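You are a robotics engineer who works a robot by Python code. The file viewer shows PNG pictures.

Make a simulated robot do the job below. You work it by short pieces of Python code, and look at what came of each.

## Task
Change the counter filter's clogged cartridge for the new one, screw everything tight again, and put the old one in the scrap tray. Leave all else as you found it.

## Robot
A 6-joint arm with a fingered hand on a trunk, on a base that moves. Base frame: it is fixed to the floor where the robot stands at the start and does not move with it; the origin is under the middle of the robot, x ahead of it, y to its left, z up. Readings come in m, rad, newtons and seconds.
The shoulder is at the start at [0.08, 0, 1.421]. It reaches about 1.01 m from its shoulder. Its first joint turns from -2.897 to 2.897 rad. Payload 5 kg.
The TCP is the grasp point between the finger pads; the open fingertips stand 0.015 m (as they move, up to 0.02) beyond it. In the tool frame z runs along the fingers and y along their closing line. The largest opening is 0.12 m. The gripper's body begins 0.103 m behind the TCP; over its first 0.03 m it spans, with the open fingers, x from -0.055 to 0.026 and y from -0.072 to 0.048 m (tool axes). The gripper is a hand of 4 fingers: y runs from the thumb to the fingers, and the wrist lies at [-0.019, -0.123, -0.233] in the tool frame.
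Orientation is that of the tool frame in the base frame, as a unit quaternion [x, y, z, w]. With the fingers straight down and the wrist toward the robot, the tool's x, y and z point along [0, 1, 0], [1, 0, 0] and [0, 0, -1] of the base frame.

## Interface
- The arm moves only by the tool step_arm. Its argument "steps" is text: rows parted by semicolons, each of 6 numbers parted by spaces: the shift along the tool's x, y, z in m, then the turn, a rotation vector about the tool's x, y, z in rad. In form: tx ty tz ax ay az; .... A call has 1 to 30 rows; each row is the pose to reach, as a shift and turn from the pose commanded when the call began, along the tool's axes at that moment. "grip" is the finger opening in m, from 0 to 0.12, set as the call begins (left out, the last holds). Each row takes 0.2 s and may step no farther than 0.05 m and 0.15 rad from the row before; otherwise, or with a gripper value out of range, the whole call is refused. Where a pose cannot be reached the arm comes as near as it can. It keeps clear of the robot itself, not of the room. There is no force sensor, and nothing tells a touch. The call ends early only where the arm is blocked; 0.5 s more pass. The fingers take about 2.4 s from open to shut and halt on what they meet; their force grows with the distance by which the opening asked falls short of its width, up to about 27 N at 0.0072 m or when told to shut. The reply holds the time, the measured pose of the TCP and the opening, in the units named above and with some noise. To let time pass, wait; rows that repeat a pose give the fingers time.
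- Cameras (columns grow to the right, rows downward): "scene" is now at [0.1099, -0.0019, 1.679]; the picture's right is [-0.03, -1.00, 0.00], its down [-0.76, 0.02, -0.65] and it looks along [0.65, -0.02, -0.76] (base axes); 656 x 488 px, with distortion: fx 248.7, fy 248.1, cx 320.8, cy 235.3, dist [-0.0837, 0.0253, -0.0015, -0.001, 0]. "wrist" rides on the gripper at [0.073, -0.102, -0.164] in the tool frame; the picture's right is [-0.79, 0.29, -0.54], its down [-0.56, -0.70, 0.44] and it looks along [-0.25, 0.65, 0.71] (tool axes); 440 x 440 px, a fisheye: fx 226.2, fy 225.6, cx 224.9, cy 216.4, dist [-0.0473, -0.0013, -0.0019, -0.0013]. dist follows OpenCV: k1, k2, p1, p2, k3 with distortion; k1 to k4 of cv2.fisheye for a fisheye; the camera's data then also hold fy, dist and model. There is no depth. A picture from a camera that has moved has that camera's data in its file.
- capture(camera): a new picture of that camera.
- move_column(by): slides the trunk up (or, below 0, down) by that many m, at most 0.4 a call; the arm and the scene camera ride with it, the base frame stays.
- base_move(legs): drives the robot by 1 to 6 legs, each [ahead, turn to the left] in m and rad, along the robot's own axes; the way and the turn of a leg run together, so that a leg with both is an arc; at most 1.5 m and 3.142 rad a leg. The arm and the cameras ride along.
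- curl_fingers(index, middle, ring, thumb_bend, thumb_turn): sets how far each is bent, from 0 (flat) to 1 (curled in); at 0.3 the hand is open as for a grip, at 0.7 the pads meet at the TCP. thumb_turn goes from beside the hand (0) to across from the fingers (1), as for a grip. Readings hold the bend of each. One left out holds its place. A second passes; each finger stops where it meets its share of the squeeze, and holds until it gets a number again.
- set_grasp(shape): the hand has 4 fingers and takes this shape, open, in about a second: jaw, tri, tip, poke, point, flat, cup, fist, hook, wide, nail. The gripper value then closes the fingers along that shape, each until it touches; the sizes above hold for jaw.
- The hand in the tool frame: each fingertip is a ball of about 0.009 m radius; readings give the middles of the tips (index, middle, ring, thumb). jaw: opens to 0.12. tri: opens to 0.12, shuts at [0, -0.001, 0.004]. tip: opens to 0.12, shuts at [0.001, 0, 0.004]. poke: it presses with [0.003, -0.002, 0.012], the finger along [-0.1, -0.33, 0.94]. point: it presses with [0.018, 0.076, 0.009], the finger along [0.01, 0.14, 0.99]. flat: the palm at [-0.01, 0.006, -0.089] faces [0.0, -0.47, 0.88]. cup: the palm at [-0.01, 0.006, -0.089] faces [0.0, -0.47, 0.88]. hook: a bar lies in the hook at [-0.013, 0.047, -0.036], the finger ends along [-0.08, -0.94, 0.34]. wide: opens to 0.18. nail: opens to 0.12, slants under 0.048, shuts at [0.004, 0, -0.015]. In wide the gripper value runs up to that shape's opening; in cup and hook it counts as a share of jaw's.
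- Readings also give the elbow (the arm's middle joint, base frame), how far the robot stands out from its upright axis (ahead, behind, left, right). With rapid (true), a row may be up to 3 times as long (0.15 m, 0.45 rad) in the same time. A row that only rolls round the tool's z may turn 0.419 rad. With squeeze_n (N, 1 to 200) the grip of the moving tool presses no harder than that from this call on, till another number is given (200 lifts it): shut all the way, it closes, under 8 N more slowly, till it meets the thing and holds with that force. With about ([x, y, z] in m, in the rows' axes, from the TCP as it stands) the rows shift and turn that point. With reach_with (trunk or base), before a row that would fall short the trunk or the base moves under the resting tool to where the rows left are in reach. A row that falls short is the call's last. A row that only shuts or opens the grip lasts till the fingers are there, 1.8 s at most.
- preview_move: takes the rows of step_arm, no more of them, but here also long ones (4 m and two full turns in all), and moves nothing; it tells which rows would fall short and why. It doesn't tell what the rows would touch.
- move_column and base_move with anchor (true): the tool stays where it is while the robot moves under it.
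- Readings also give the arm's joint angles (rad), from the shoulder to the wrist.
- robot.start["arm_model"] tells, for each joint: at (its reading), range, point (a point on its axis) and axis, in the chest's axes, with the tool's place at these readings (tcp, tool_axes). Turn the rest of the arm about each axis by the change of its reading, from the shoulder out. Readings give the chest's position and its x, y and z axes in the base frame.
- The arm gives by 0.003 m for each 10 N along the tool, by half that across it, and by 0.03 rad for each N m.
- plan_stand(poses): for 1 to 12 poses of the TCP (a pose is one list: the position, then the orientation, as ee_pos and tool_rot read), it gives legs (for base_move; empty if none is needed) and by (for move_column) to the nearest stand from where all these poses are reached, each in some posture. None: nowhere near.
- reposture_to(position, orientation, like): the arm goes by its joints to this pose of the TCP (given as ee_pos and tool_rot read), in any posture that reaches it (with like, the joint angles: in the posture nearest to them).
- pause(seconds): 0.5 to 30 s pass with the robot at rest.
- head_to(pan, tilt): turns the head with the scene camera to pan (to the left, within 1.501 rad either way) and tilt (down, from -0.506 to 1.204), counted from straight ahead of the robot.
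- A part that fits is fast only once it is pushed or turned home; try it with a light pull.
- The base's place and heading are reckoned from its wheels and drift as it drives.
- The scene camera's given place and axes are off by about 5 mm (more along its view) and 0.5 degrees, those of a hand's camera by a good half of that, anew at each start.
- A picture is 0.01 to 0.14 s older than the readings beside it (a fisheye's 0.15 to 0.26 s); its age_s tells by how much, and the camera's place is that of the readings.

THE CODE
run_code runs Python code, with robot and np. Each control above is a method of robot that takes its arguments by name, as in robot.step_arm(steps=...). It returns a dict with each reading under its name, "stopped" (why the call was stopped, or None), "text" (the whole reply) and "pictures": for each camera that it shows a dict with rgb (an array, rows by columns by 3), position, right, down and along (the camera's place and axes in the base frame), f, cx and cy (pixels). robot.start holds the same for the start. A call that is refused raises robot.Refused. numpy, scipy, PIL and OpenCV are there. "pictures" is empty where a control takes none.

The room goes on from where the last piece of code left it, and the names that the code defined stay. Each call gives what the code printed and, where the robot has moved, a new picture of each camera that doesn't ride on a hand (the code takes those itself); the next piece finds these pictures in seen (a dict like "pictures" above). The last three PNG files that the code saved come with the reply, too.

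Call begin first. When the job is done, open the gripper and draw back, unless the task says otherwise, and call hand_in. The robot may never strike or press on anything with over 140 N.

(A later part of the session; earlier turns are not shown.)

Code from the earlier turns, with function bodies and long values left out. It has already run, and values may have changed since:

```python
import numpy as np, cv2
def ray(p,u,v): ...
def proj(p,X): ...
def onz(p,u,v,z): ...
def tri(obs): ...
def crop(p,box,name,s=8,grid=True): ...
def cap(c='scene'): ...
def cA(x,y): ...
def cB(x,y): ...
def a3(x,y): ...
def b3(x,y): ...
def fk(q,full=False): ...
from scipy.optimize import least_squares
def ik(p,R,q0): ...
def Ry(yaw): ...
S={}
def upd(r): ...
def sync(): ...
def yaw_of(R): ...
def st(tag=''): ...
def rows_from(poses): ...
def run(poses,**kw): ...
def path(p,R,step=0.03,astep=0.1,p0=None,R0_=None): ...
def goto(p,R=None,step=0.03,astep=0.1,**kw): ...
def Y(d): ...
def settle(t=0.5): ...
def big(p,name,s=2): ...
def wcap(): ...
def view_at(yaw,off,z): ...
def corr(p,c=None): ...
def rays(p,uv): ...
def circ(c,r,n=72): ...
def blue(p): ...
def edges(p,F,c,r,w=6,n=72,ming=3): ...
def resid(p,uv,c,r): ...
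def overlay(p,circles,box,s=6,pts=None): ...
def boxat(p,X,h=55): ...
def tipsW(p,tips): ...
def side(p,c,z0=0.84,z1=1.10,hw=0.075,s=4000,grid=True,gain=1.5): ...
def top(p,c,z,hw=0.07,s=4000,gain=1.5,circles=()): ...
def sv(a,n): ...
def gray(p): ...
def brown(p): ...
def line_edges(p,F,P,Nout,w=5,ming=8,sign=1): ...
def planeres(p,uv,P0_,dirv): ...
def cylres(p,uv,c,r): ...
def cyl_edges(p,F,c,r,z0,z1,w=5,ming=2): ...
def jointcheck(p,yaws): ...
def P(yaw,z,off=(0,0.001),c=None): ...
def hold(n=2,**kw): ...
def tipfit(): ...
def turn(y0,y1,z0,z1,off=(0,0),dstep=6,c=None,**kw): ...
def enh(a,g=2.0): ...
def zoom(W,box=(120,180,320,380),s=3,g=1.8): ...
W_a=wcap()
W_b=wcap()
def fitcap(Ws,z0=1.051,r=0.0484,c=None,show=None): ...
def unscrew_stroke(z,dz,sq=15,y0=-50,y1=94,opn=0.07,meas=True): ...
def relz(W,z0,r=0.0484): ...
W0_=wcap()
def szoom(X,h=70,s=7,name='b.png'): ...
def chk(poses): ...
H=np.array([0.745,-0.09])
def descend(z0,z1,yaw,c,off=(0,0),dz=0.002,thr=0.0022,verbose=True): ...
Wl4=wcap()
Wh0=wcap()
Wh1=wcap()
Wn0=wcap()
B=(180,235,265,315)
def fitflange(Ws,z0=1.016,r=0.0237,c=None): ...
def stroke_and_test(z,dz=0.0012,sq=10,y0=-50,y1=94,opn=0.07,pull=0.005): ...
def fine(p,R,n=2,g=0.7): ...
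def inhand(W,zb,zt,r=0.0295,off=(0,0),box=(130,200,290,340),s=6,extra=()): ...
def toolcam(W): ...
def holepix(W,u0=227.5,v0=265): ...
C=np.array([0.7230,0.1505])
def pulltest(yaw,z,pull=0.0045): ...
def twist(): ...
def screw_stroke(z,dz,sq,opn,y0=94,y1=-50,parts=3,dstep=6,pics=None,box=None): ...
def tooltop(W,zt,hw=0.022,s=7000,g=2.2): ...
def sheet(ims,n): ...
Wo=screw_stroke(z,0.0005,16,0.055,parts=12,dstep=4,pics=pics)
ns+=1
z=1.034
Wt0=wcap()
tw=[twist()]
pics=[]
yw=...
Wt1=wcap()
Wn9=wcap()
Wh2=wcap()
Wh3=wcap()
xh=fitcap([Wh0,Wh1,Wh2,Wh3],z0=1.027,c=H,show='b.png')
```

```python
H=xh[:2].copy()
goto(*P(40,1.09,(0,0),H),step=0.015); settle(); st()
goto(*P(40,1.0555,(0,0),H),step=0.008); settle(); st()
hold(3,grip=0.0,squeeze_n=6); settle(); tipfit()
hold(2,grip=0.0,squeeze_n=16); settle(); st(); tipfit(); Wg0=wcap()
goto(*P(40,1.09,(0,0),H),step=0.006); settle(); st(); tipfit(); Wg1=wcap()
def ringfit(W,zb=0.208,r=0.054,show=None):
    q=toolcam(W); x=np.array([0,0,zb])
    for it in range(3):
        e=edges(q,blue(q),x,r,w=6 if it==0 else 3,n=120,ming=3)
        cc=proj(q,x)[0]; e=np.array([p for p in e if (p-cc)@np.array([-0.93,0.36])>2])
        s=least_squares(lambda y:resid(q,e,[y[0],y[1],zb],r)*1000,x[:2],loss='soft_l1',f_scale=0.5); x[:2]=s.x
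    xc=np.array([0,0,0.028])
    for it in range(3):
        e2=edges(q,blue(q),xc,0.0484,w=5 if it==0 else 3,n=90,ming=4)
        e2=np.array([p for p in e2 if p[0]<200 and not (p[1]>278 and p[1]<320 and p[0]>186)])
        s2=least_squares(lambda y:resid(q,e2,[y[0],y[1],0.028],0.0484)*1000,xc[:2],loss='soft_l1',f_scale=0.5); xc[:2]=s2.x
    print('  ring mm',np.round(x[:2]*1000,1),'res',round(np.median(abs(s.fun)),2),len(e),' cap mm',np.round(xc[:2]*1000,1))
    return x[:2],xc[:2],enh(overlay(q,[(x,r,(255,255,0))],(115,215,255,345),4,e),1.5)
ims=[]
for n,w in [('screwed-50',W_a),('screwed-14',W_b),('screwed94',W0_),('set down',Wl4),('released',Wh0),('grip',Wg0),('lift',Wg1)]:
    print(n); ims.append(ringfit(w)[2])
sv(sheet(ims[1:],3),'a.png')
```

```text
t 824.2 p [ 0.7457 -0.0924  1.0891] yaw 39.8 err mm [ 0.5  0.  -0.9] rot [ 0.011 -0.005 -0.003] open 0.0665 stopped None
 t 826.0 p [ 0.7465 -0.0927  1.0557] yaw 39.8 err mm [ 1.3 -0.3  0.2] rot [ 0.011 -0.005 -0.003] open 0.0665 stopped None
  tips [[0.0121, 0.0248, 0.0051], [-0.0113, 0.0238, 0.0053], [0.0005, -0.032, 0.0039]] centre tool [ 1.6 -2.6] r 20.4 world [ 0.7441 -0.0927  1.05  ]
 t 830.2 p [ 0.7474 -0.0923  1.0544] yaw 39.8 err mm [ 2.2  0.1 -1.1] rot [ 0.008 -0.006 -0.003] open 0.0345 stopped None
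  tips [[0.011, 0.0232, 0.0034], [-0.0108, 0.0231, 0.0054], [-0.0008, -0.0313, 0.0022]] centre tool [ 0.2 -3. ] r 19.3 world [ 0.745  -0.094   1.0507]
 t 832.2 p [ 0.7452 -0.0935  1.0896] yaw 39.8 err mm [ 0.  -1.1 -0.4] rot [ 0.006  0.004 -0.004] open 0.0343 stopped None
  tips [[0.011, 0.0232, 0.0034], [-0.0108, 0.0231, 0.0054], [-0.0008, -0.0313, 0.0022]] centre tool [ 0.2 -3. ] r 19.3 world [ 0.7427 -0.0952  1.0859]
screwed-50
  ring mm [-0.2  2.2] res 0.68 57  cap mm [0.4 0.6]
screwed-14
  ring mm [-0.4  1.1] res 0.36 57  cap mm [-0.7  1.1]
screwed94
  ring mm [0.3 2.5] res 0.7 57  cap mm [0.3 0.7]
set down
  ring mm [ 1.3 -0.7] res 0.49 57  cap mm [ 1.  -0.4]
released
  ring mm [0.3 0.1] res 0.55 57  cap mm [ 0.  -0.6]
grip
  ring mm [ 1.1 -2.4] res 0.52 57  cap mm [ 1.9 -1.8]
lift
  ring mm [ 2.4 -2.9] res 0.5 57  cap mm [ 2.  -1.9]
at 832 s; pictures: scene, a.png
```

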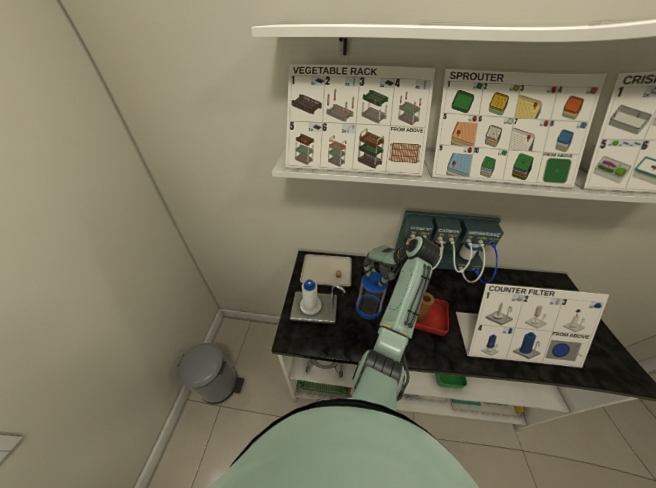

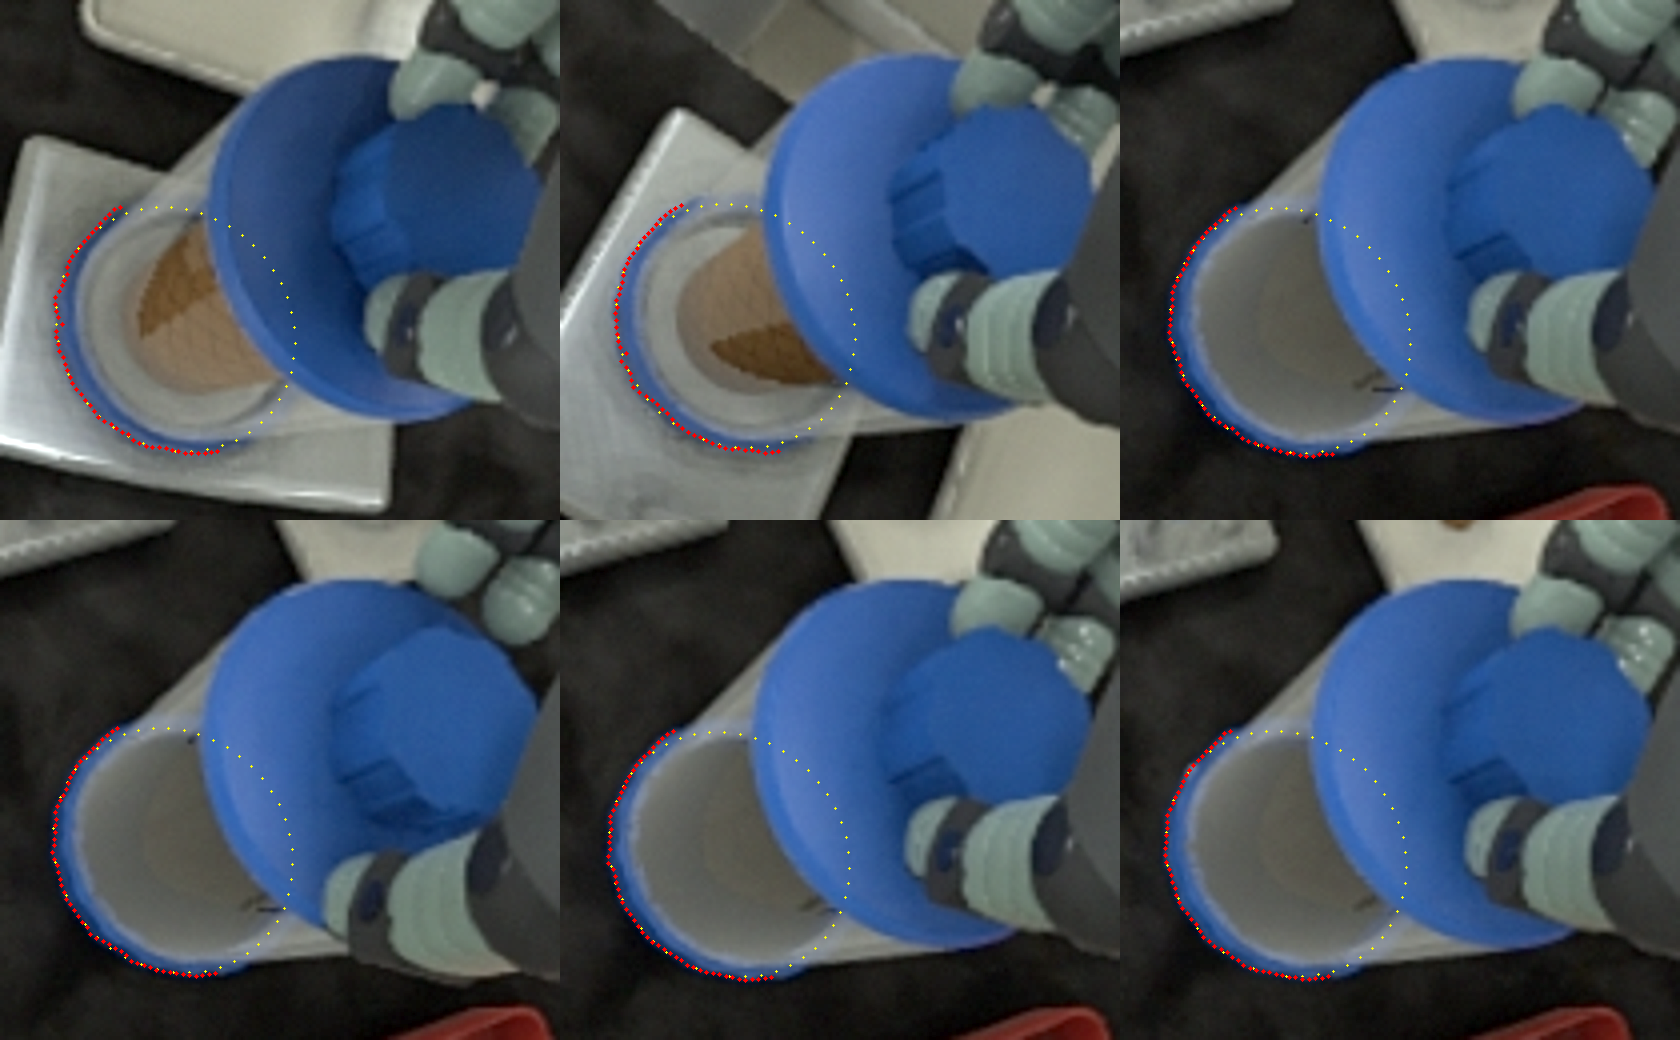

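```python
goto(*P(20,1.17,(0,0),H),step=0.012)
p1=path(*P(0,1.275,(0,0),[0.728,-0.09]),step=0.012); assert chk(p1); run(p1)
off=np.array([0.002,-0.003])
p1=path(*P(18,1.275,off),step=0.012); assert chk(p1); run(p1); settle(1.0); st(); tipfit(); Wg2=wcap()
rg,cp_,im=ringfit(Wg2)
a=overlay(corr(Wg2),[([*C,1.012],0.0295,(255,0,0)),([*C,0.887],0.044,(0,255,0))],(90,215,230,345),4)
sv(np.hstack([im,enh(a,1.3)]),'a.png')
print('ring world',Wg2['tp']+Wg2['tR']@np.array([*rg,0.208]))
```

```text
ik worst 0.0 max j6 1.961 last [ 0.23  0.65  0.    1.95  0.15 -1.96 -0.13]
  ik worst 0.0 max j6 1.976 last [-0.19  0.66  0.    1.92  0.08 -1.94 -0.07]
 t 841.6 p [0.7258 0.1488 1.2758] yaw 17.8 err mm [-0.7 -0.7  0.8] rot [ 0.002 -0.001 -0.003] open 0.0335 stopped None
  tips [[0.0122, 0.0243, 0.0042], [-0.0108, 0.0231, 0.0054], [0.0014, -0.031, 0.0044]] centre tool [ 2.1 -2.4] r 19.6 world [0.7229 0.15   1.2711]
  ring mm [ 2.3 -1. ] res 0.51 57  cap mm [ 2.2 -2. ]
ring world [0.72441244 0.15097573 1.06780147]
at 842 s; pictures: scene, a.png
```

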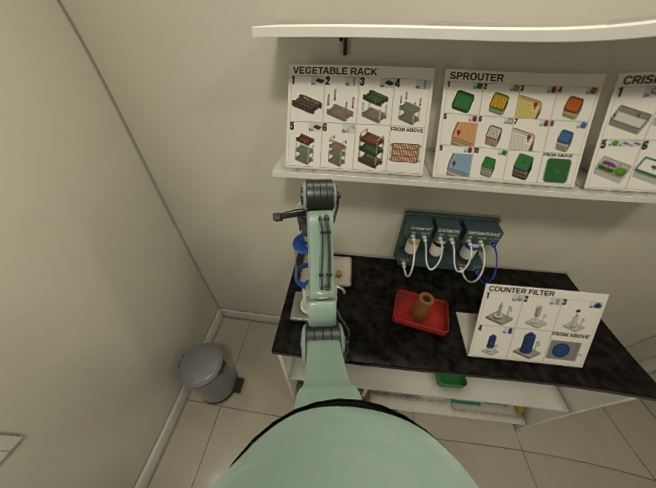

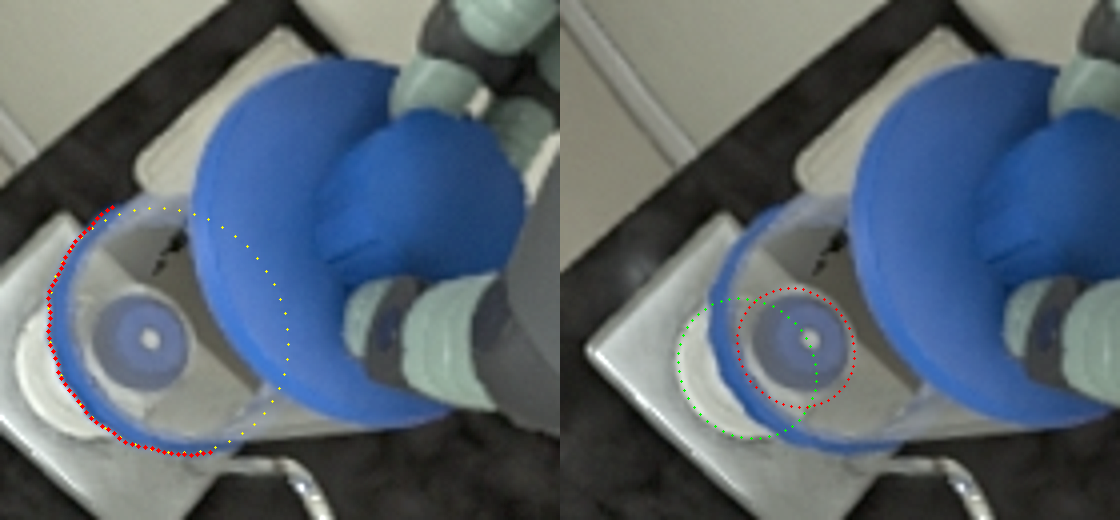

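```python
off=np.array([0.0022,-0.002])
goto(*P(18,1.20,off),step=0.008); settle(); st()
assert S['p'][2]<1.203
goto(*P(18,1.108,off),step=0.008); settle(1.0); st(); Wg3=wcap()
rg,cp_,im=ringfit(Wg3)
def ringworld(W,rg):
    q=corr(W); qt=toolcam(W); Rw=np.array([q['right'],q['down'],q['along']]).T@np.array([qt['right'],qt['down'],qt['along']])
    return q['position']+Rw@(np.array([*rg,0.208])-qt['position'])
print('ring world',Wg3['tp']+Wg3['tR']@np.array([*rg,0.208]),ringworld(Wg3,rg))
for n,w in [('a',W_a),('b',W_b),('94',W0_)]:
    r_=ringfit(w)[0]; print(n,w['tp']+w['tR']@np.array([*r_,0.208]),ringworld(w,r_))
a=overlay(corr(Wg3),[([*C,0.887],0.044,(0,255,0))],(115,215,255,345),4)
sv(np.hstack([im,enh(a,1.3)]),'a.png')
sv(np.hstack([top(corr(w),C,0.868,0.13,2500,1.2) for w in (Wg3,W_b)]),'b.png')
```

```text
t 844.9 p [0.7257 0.1482 1.2011] yaw 17.8 err mm [ 0.1 -0.8  1.1] rot [ 0.002 -0.001 -0.003] open 0.0335 stopped None
 t 848.7 p [0.7262 0.1495 1.1092] yaw 17.8 err mm [0.6 0.5 1.2] rot [ 0.002 -0.001 -0.003] open 0.033 stopped None
  ring mm [-1.7 -2. ] res 0.49 57  cap mm [ 1.7 -2.3]
ring world [0.72504721 0.14760086 0.90119516] [0.7254084  0.14753671 0.90112548]
  ring mm [-0.2  2.2] res 0.68 57  cap mm [0.4 0.6]
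a [0.72292457 0.14781941 0.87040466] [0.72359599 0.14882437 0.86799223]
  ring mm [-0.4  1.1] res 0.36 57  cap mm [-0.7  1.1]
b [0.72543799 0.1483597  0.87011562] [0.72470767 0.14938866 0.86894533]
  ring mm [0.3 2.5] res 0.7 57  cap mm [0.3 0.7]
94 [0.72339757 0.15247924 0.87440712] [0.72361067 0.15256724 0.87364693]
at 849 s; pictures: scene, a.png, b.png
```

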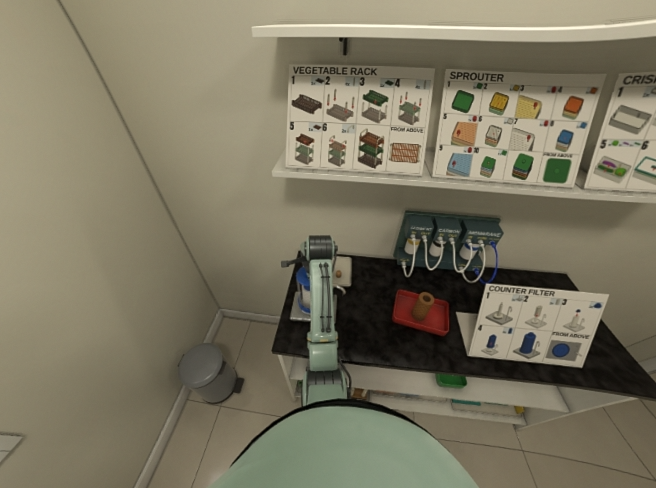

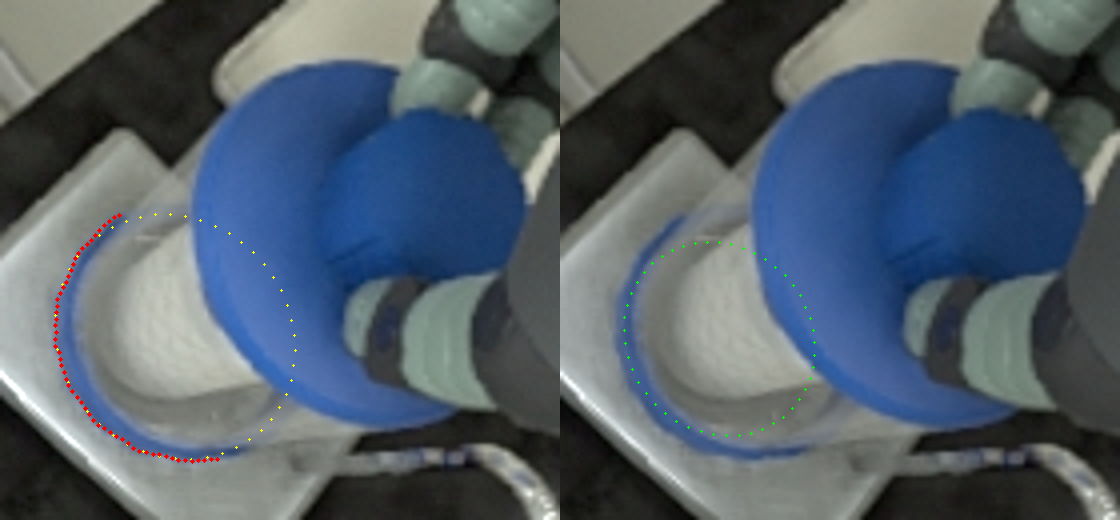

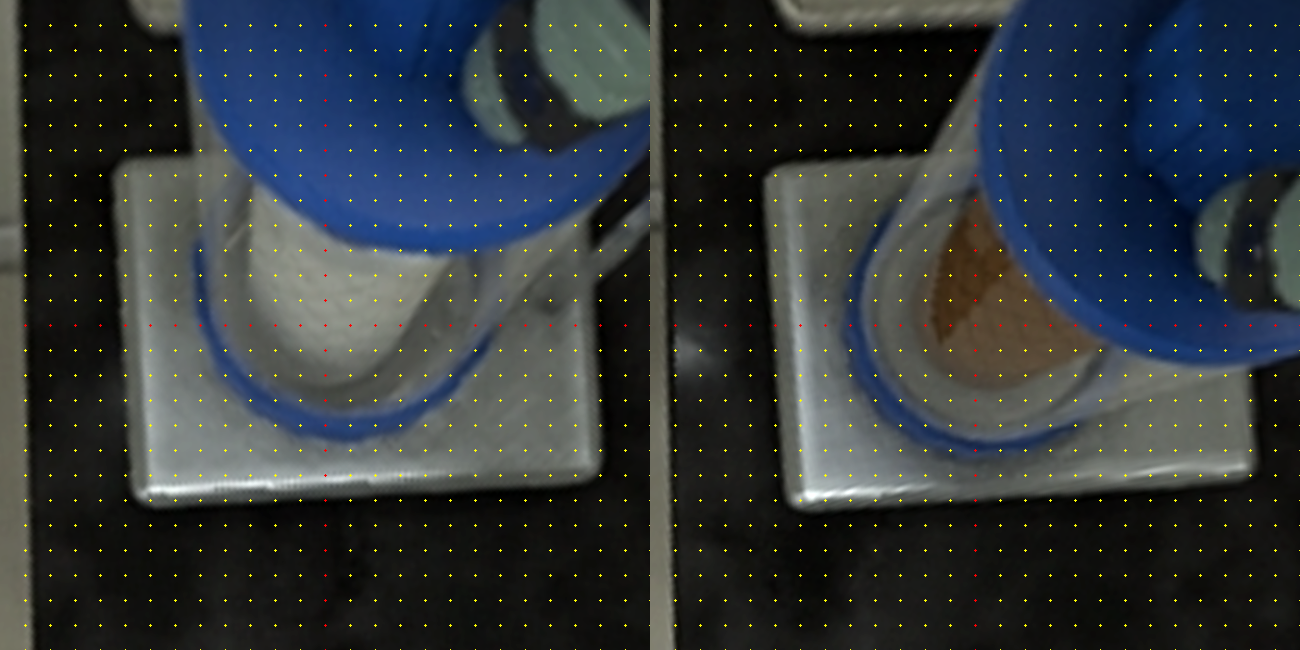

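```python
for i in range(4):
    settle(0.6); W=wcap(); rg,cp_,im=ringfit(W); print(np.round(ringworld(W,rg),4))
```

```text
ring mm [-1.2 -2.1] res 0.55 57  cap mm [ 1.7 -2.3]
[0.7252 0.148  0.9011]
  ring mm [-0.8 -2.2] res 0.52 57  cap mm [ 1.8 -2.2]
[0.725  0.1483 0.9011]
  ring mm [-0.9 -2.1] res 0.49 57  cap mm [ 1.8 -2.2]
[0.725  0.1483 0.9011]
  ring mm [-0.9 -2.2] res 0.48 57  cap mm [ 1.8 -2.2]
[0.725  0.1483 0.9011]
at 851 s; pictures: scene
```

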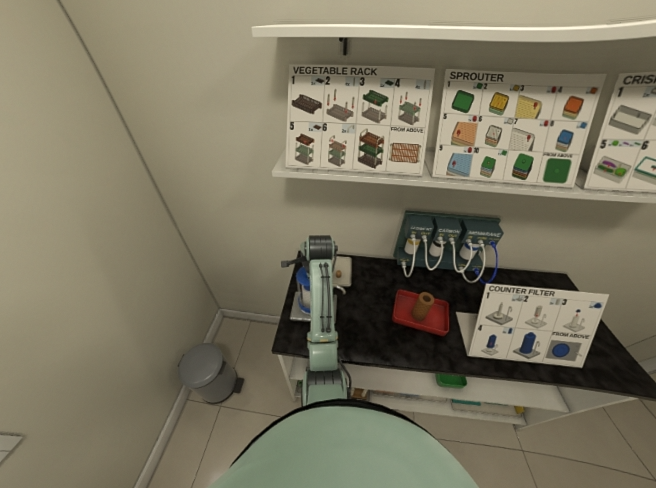

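```python
off=np.array([0.0006,-0.0016])
goto(*P(18,1.105,off),step=0.003); settle(); st(); W=wcap(); rg,cp_,im=ringfit(W); print(np.round(ringworld(W,rg),4))
zc,zm=descend(1.105,1.081,18,C,off=off,dz=0.0015,thr=0.0032); print(zc,zm); st(); tipfit()
Wg4=wcap(); rg,cp_,im=ringfit(Wg4); print(np.round(ringworld(Wg4,rg),4)); sv(im,'a.png'); print(relz(Wg4,zm-0.028))
```

```text
t 852.2 p [0.7259 0.1512 1.1053] yaw 17.8 err mm [1.2 0.8 0.3] rot [ 0.003  0.    -0.003] open 0.033 stopped None
  ring mm [-0.5 -2. ] res 0.55 57  cap mm [ 1.8 -2.2]
[0.7242 0.1498 0.898 ]
[(1.1035, np.float64(1.8)), (1.102, np.float64(1.0)), (1.1005, np.float64(2.2)), (1.099, np.float64(1.4)), (1.0975, np.float64(1.5)), (1.096, np.float64(0.0)), (1.0945, np.float64(0.9)), (1.093, np.float64(1.9)), (1.0915, np.float64(1.2)), (1.09, np.float64(0.7)), (1.0885, np.float64(-0.1)), (1.087, np.float64(0.5)), (1.0855, np.float64(1.8)), (1.084, np.float64(3.2)), ('again', np.float64(3.2))]
1.0839999999999992 1.0872
 t 860.3 p [0.7259 0.1508 1.0872] yaw 17.8 err mm [1.2 0.4 3.2] rot [ 0.005 -0.004 -0.003] open 0.0319 stopped None
  tips [[0.0113, 0.0254, 0.0046], [-0.0112, 0.0234, 0.0058], [-0.0003, -0.0312, 0.0034]] centre tool [ 2.4 -2.3] r 20.1 world [0.723  0.1524 1.0826]
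  ring mm [ 0.5 -0.7] res 0.51 57  cap mm [ 1.9 -1.4]
[0.7277 0.1523 0.8788]
1.0579005934709074
at 860 s; pictures: scene, a.png
```

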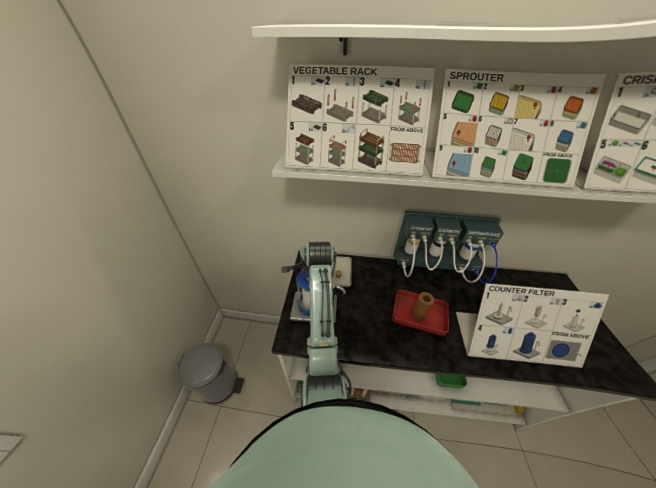

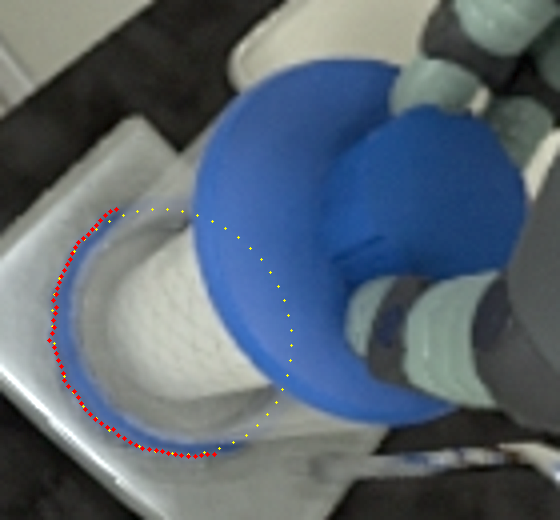

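```python
off=np.array([0.0017,-0.0016])
goto(*P(18,1.0852,off))
turn(18,-50,1.0852,1.0846,off=off,dstep=4); settle(); st(); tipfit(); print(twist())
goto(*P(-50,1.086,off))
hold(2,grip=0.07); settle(); Wx=wcap()
goto(*P(-50,1.086,(0,0)))
Wy=screw_stroke(1.086,0.0018,12,0.07,parts=4,dstep=5)
fitcap([Wx,Wy],z0=1.058)
lag,W=pulltest(-50,1.0848); print(lag)
sv(np.hstack([zoom(Wy,g=1.5),zoom(W,g=1.5)]),'a.png')
```

```text
t 864.9 p [0.7239 0.1494 1.0858] yaw -49.9 err mm [1.2 1.2 1.2] rot [ 0.001 -0.004  0.002] open 0.0328 stopped None
  tips [[0.011, 0.0232, 0.0056], [-0.0109, 0.0228, 0.0045], [0.0008, -0.0303, 0.0049]] centre tool [ 0.5 -2.5] r 18.8 world [0.7227 0.1517 1.0808]
(2, np.float64(0.8))
open t 873.4 p [0.7234 0.1512 1.0867] yaw 94.1 err mm [0.4 0.7 0.7] rot [ 0.008 -0.004  0.002] open 0.0687 stopped None
  tips [[0.012, 0.0259, 0.0049], [-0.0106, 0.0264, 0.005], [-0.0001, -0.0294, 0.0039]] centre tool [ 0.1 -0.5] r 19.9 world [0.7233 0.1505 1.0829]
end t 884.0 p [0.7253 0.1514 1.0867] yaw -50.1 err mm [2.3 0.9 2.5] rot [ 0.006 -0.006 -0.002] open 0.0341 stopped None
  twist [(2, -0.8), (1, -1.0), (-1, 1.7), (1, 0.2), (-2, 0.9)]
  cap [0.7252 0.1525 1.059 ] res 0.21 [34, 32]
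pull t 885.6 p [0.7255 0.1514 1.0872] yaw -50.1 err mm [ 2.5  0.9 -2.1] rot [ 0.005 -0.002 -0.002] open 0.0345 stopped None
-0.0020999999999999908
at 886 s; pictures: scene, a.png
```

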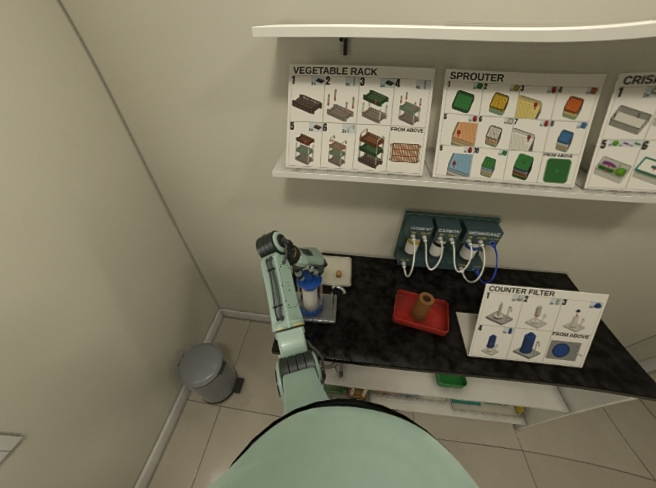

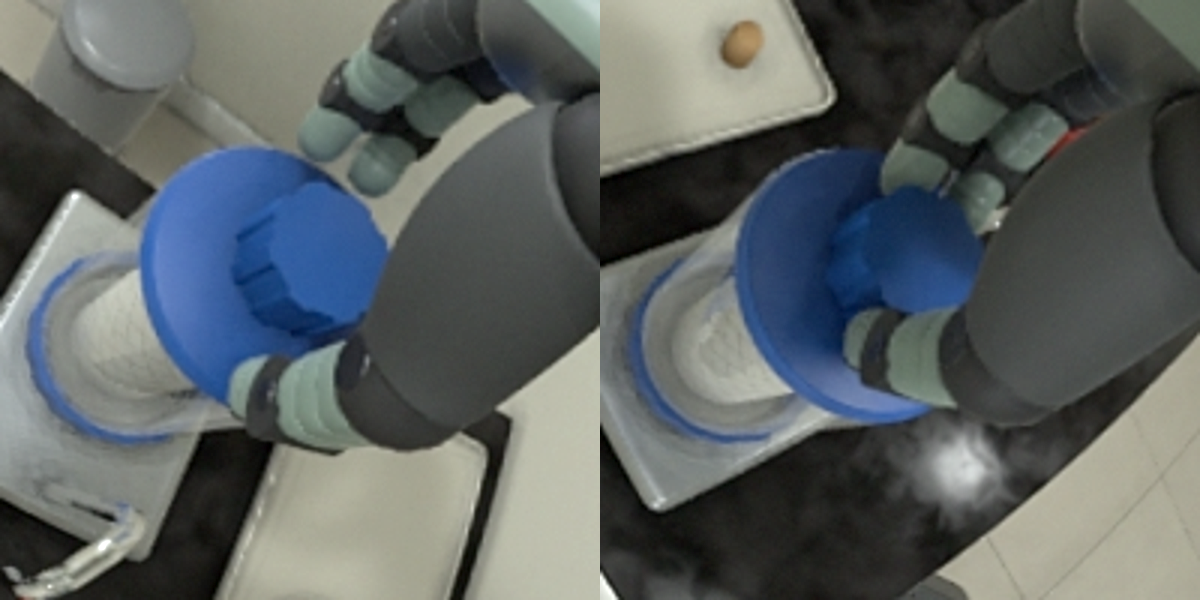

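```python
def housing_stroke(z,dz=0.0014,sq=12,parts=4,dstep=6,pics=None):
    hold(2,grip=0.07); settle(); Wx=wcap()
    Wy=screw_stroke(z,dz,sq,0.07,parts=parts,dstep=dstep,pics=pics)
    print('before this stroke:'); return fitcap([Wx,Wy],z0=z-0.028)
z=1.0845; hs=1
for k in range(2):
    x=housing_stroke(z); z-=0.0014; hs+=1
lag,W=pulltest(-50,z+0.0005); print(lag,hs,z)
```

```text
open t 893.6 p [0.7231 0.1511 1.0859] yaw 93.8 err mm [0.1 0.6 1.4] rot [ 0.008 -0.004 -0.004] open 0.0705 stopped None
  tips [[0.0112, 0.0259, 0.005], [-0.0116, 0.0262, 0.0038], [0.0008, -0.0284, 0.0025]] centre tool [-0.5  0. ] r 19.4 world [0.7234 0.1516 1.0819]
end t 902.0 p [0.7249 0.1513 1.0848] yaw -49.9 err mm [1.9 0.8 1.7] rot [ 0.006 -0.011  0.002] open 0.0339 stopped None
  twist [(-4, 1.0), (1, 1.5), (0, 1.0), (-1, -0.5), (2, -0.1)]
before this stroke:
  cap [0.7259 0.152  1.0575] res 0.66 [34, 32]
open t 910.0 p [0.7231 0.1509 1.0841] yaw 93.7 err mm [0.1 0.4 1. ] rot [ 0.006 -0.002 -0.006] open 0.0702 stopped None
  tips [[0.0107, 0.0264, 0.0054], [-0.011, 0.0264, 0.0054], [0.0002, -0.0296, 0.0028]] centre tool [-0.1 -0.6] r 20.1 world [0.7231 0.1504 1.0794]
end t 918.6 p [0.7245 0.1506 1.0833] yaw -50.1 err mm [1.5 0.1 1.6] rot [ 0.005 -0.007 -0.002] open 0.0371 stopped None
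  twist [(-4, 0.3), (-3, -0.6), (-1, 0.2), (2, -1.2), (-2, -0.6)]
before this stroke:
  cap [0.7246 0.1524 1.0554] res 0.18 [34, 32]
pull t 919.7 p [0.7233 0.15   1.0832] yaw -49.9 err mm [ 0.3 -0.5 -3.5] rot [ 0.003 -0.001  0.002] open 0.0364 stopped None
-0.0034999999999998366 3 1.0816999999999999
at 920 s; pictures: scene
```

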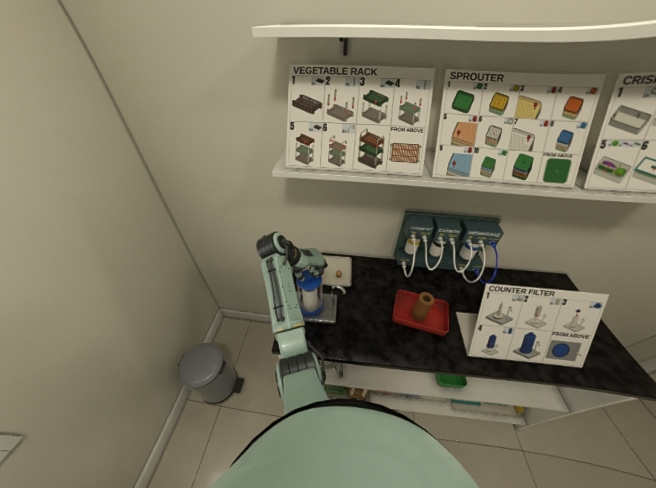

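```python
C=np.array([0.7235,0.1508])
for k in range(3):
    x=housing_stroke(z); z-=0.0014; hs+=1
print(hs,z)
```

```text
open t 927.8 p [0.723  0.1507 1.0833] yaw 93.9 err mm [-0.5 -0.1  1.6] rot [ 0.004 -0.002 -0.002] open 0.0682 stopped None
  tips [[0.0121, 0.0273, 0.004], [-0.0124, 0.027, 0.0052], [0.0003, -0.0297, 0.003]] centre tool [0.2 0. ] r 20.7 world [0.7228 0.1512 1.0789]
end t 936.3 p [0.7238 0.1505 1.0807] yaw -50.2 err mm [ 0.3 -0.3  0.4] rot [ 0.001  0.003 -0.004] open 0.0359 stopped None
  twist [(0, 0.4), (5, 0.4), (-1, 0.3), (-2, 0.3), (-4, 0.2)]
before this stroke:
  cap [0.7251 0.1519 1.0561] res 0.38 [32, 32]
open t 943.8 p [0.7246 0.1514 1.0825] yaw 93.9 err mm [1.1 0.6 2.2] rot [ 0.006 -0.004 -0.002] open 0.0694 stopped None
  tips [[0.0099, 0.0262, 0.0049], [-0.0107, 0.0269, 0.0049], [-0.0004, -0.0292, 0.004]] centre tool [-1.3 -0.4] r 19.8 world [0.7254 0.1503 1.0766]
end t 952.2 p [0.724  0.1511 1.08  ] yaw -50.0 err mm [0.5 0.3 1.1] rot [ 0.003 -0.003 -0.   ] open 0.0358 stopped None
  twist [(-2, -0.0), (1, -1.0), (-4, 0.6), (-4, 0.4), (0, 1.1)]
before this stroke:
  cap [0.725  0.1506 1.0532] res 0.29 [33, 32]
open t 959.4 p [0.7242 0.1506 1.0802] yaw 94.0 err mm [ 0.7 -0.2  1.3] rot [ 0.002 -0.002  0.   ] open 0.0698 stopped None
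  tips [[0.0124, 0.0241, 0.0051], [-0.0112, 0.0255, 0.005], [0.0, -0.0301, 0.0029]] centre tool [-1.  -1.4] r 19.8 world [0.7252 0.1503 1.0761]
end t 968.1 p [0.724  0.1511 1.0789] yaw -50.1 err mm [0.5 0.3 1.4] rot [ 0.004  0.001 -0.002] open 0.0331 stopped None
  twist [(0, -0.6), (-5, 0.3), (-2, -0.4), (-1, -0.9), (-2, -0.9)]
before this stroke:
  cap [0.7257 0.1522 1.0537] res 0.19 [32, 32]
6 1.0774999999999997
at 968 s; pictures: scene
```

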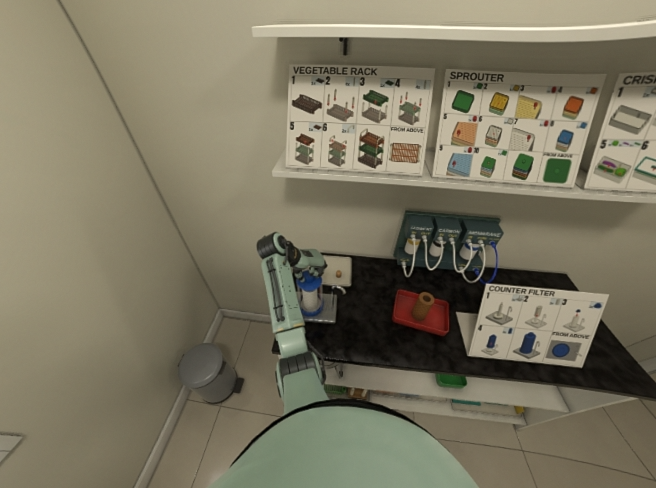

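```python
def watched(z,dz,sq,opn=0.07,y0=94,y1=-50,d=9,tmax=18,thumb=-6):
    hold(2,grip=opn); settle(); Wx=wcap()
    turn(yaw_of(S['cR']),y0,S['cp'][2],z,dstep=8); settle(); st('open'); Wy=wcap()
    fitcap([Wx,Wy],z0=z-0.028)
    hold(2,grip=0.0,squeeze_n=sq); tipfit(); tw=[twist()]; yw=y0; pics=[]; zz=z; hit=False
    while yw-d>=y1-0.01:
        z2=zz-dz*d/144; turn(yw,yw-d,zz,z2,dstep=3); yw-=d; zz=z2; tw.append(twist()); pics.append(wcap())
        if tw[-1][0]>tmax or tw[-1][1]<thumb: hit=True; break
    st('end'); print('  yaw',yw,'twist',[(int(a),float(b)) for a,b in tw],'hit',hit)
    return hit,yw,zz,pics,Wy
hit,yw,z,pics,Wy=watched(1.0778,0.0013,18); hs+=1
sv(sheet([zoom(w,(175,225,265,305),3.5,2.2) for w in pics],4),'a.png')
```

```text
open t 974.8 p [0.7239 0.1507 1.0796] yaw 94.1 err mm [ 0.4 -0.1  1.8] rot [-0.     0.002  0.002] open 0.0699 stopped None
  cap [0.7244 0.1514 1.0512] res 0.11 [32, 32]
  tips [[0.0121, 0.026, 0.0054], [-0.0113, 0.0262, 0.0047], [0.0003, -0.0288, 0.0025]] centre tool [ 0.2 -0.1] r 19.7 world [0.7242 0.151  1.0744]
end t 994.2 p [0.7248 0.1519 1.0775] yaw -49.7 err mm [1.3 1.1 1. ] rot [ 0.006 -0.004  0.006] open 0.0328 stopped None
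  yaw -50 twist [(2, -0.1), (-1, 0.7), (-2, 0.7), (1, 0.7), (1, 0.7), (2, 1.0), (-3, 0.6), (1, -0.4), (3, -0.4), (-3, -0.5), (-2, 0.2), (4, -0.5), (6, 1.1), (-2, -0.1), (-4, -0.1), (1, -1.1), (6, -2.2)] hit False
at 994 s; pictures: scene, a.png
```

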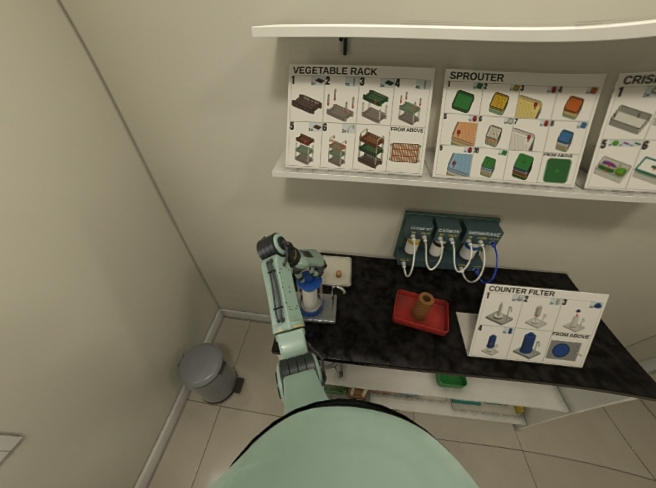

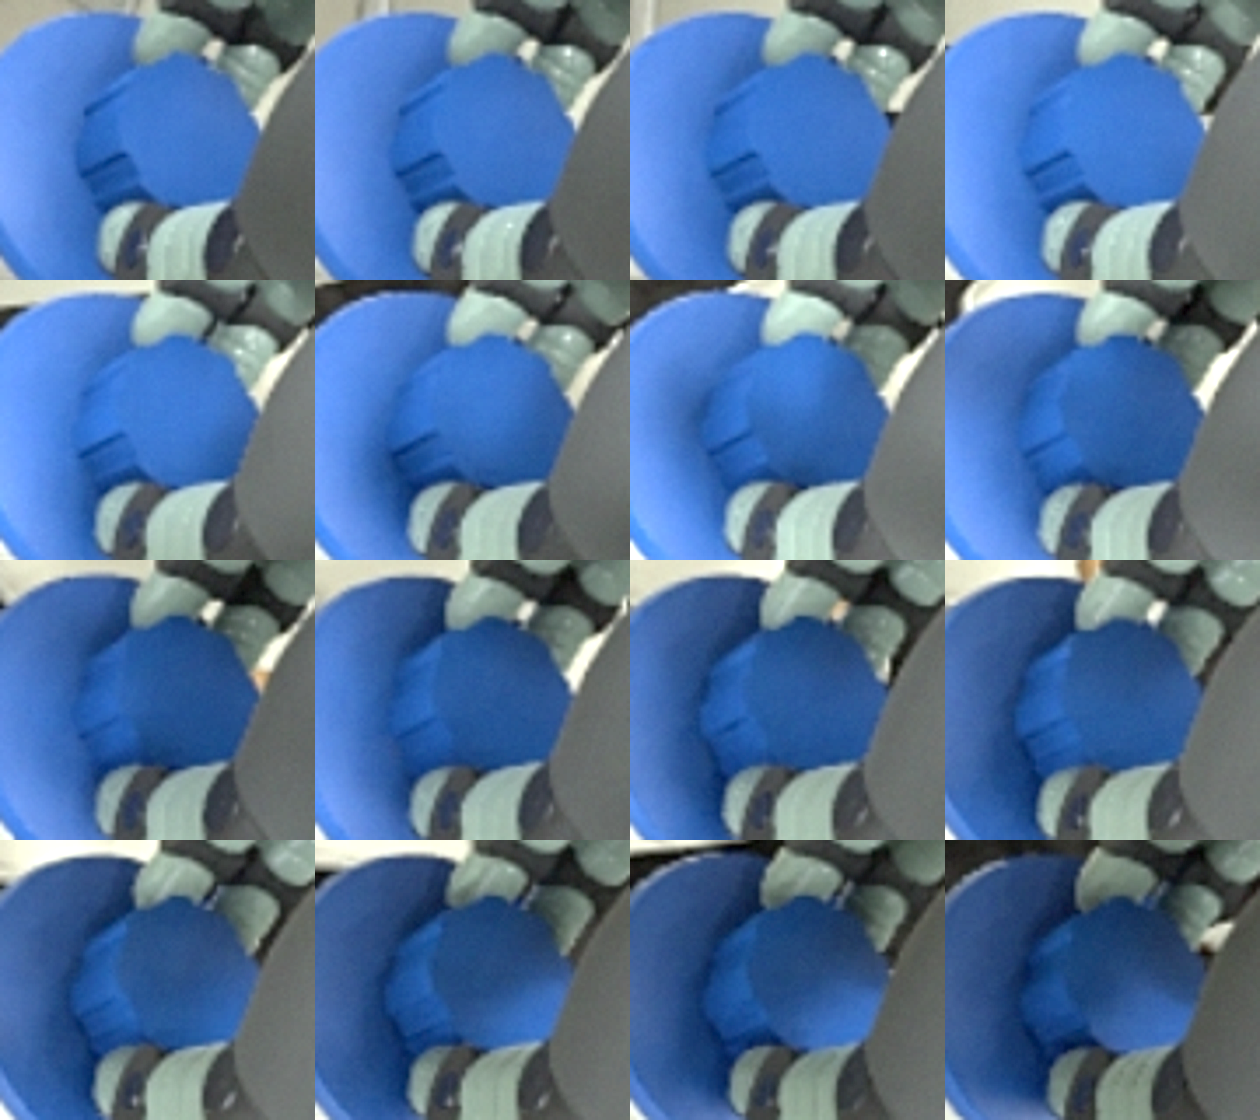

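```python
hit,yw,z,pics,Wy=watched(1.0765,0.001,24,y0=94,y1=-14,d=6,tmax=21,thumb=-6.5); hs+=1
sv(sheet([zoom(w,(175,225,265,305),3.5,2.2) for w in pics],4),'a.png')
sv(np.hstack([top(corr(w),C,0.868,0.13,2500,1.2) for w in (Wy,pics[-1])]),'b.png')
```

```text
open t 1001.7 p [0.7234 0.1505 1.0787] yaw 93.8 err mm [-0.1 -0.3  2.2] rot [ 0.008  0.    -0.004] open 0.0697 stopped None
  cap [0.7266 0.1522 1.0488] res 0.1 [34, 32]
  tips [[0.0109, 0.0262, 0.0053], [-0.0118, 0.0255, 0.0054], [0.0, -0.0287, 0.0033]] centre tool [ 0.4 -0.2] r 19.5 world [0.7228 0.1506 1.0739]
end t 1007.9 p [0.722  0.1509 1.0779] yaw 65.3 err mm [-1.5  0.1  1.6] rot [ 0.008 -0.002  0.023] open 0.0328 stopped None
  yaw 64 twist [(-4, 0.4), (5, -2.2), (14, -2.2), (16, -2.4), (14, -1.2), (23, -5.3)] hit True
at 1008 s; pictures: scene, a.png, b.png
```

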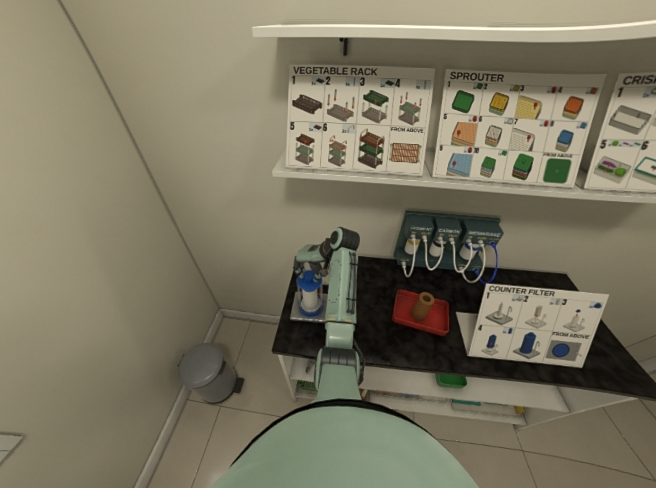

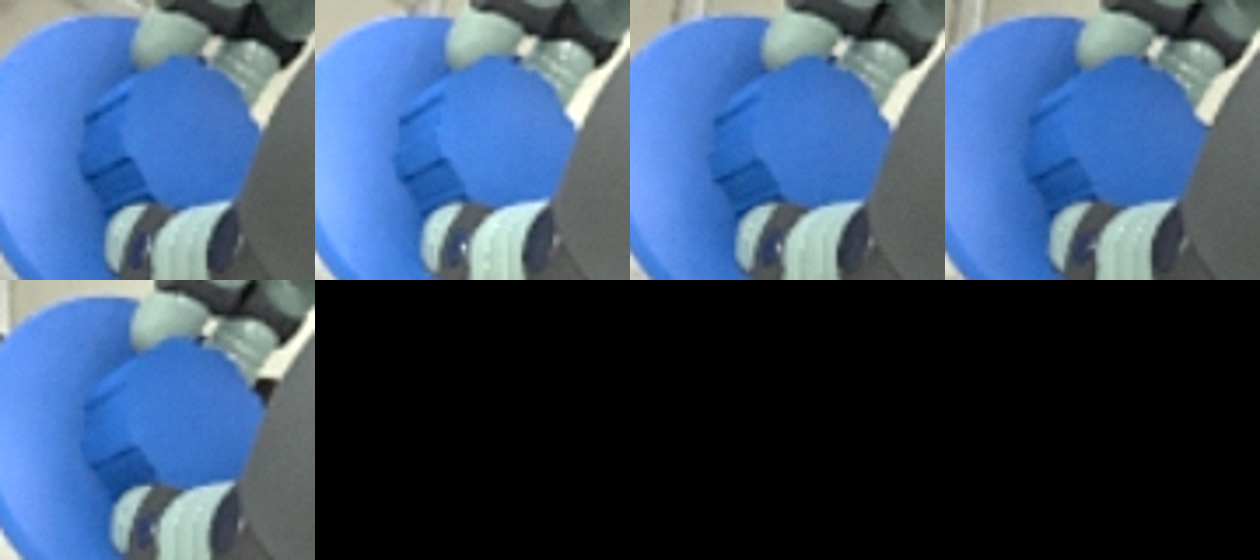

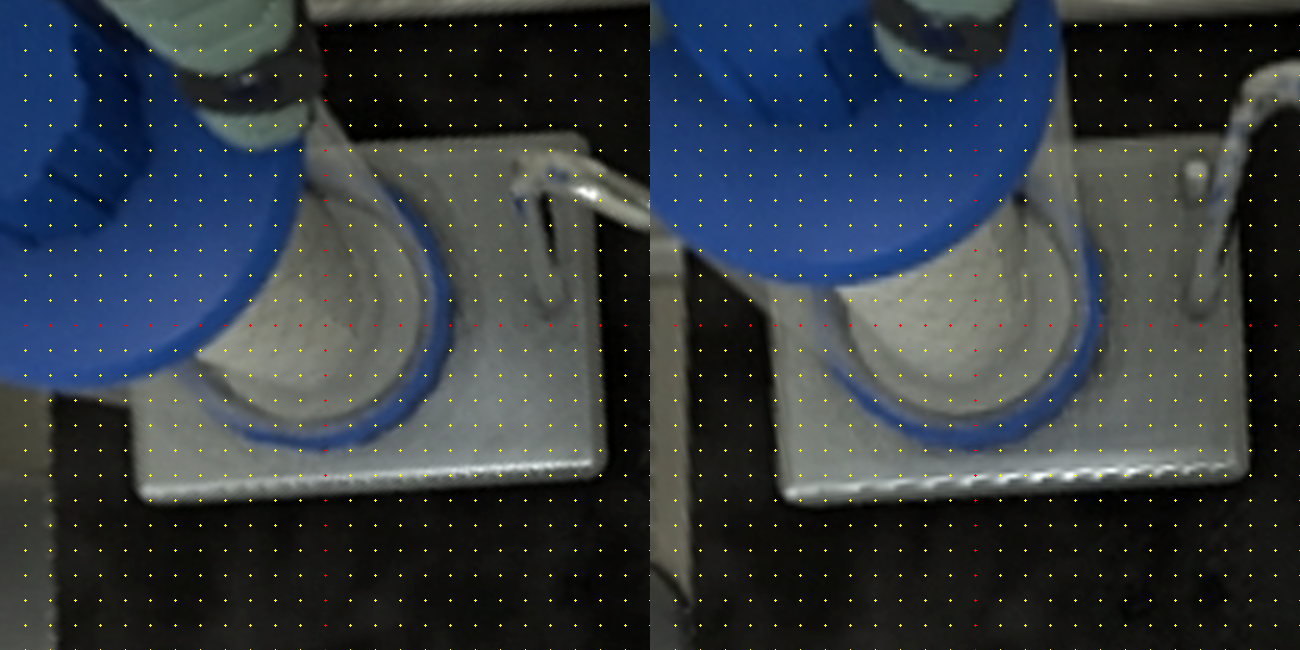

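```python
turn(yw,yw+5,z,z,dstep=2.5); hold(2,grip=0.07)
turn(yw+5,72,z,z); settle(); Wt0=wcap()
hold(2,grip=0.0,squeeze_n=200); tipfit(); tw=[twist()]; yw=72; pics=[]
for i in range(6):
    turn(yw,yw-4,z,z,dstep=2); yw-=4; tw.append(twist()); pics.append(wcap())
    if tw[-1][1]<-7 or tw[-1][0]>32: break
print(yw,[(int(a),float(b)) for a,b in tw]); st(); tipfit()
turn(yw,yw+5,z,z,dstep=2.5); hold(2,grip=0.07); turn(yw+5,72,z,z); settle(); Wt1=wcap()
sv(np.hstack([tooltop(w,-0.004,0.035,9000,1.6) for w in (Wt0,Wt1)]),'a.png'); sv(sheet([zoom(w,(175,225,265,305),4,2.2) for w in pics],3),'b.png')
```

```text
tips [[0.0123, 0.0264, 0.0053], [-0.0124, 0.0252, 0.004], [-0.0006, -0.0283, 0.003]] centre tool [1.2 0.1] r 19.5 world [0.723  0.1515 1.0726]
56 [(1, -0.6), (6, -1.9), (12, -3.4), (18, -5.2), (26, -7.2)]
 t 1017.0 p [0.7222 0.152  1.0768] yaw 57.5 err mm [-1.3  1.2  0.5] rot [ 0.007 -0.004  0.026] open 0.0322 stopped None
  tips [[0.0131, 0.0237, 0.0039], [-0.0095, 0.0267, 0.0053], [-0.0054, -0.028, 0.0033]] centre tool [-1.6 -0.2] r 19.1 world [0.7234 0.151  1.0726]
at 1021 s; pictures: scene, a.png, b.png
```

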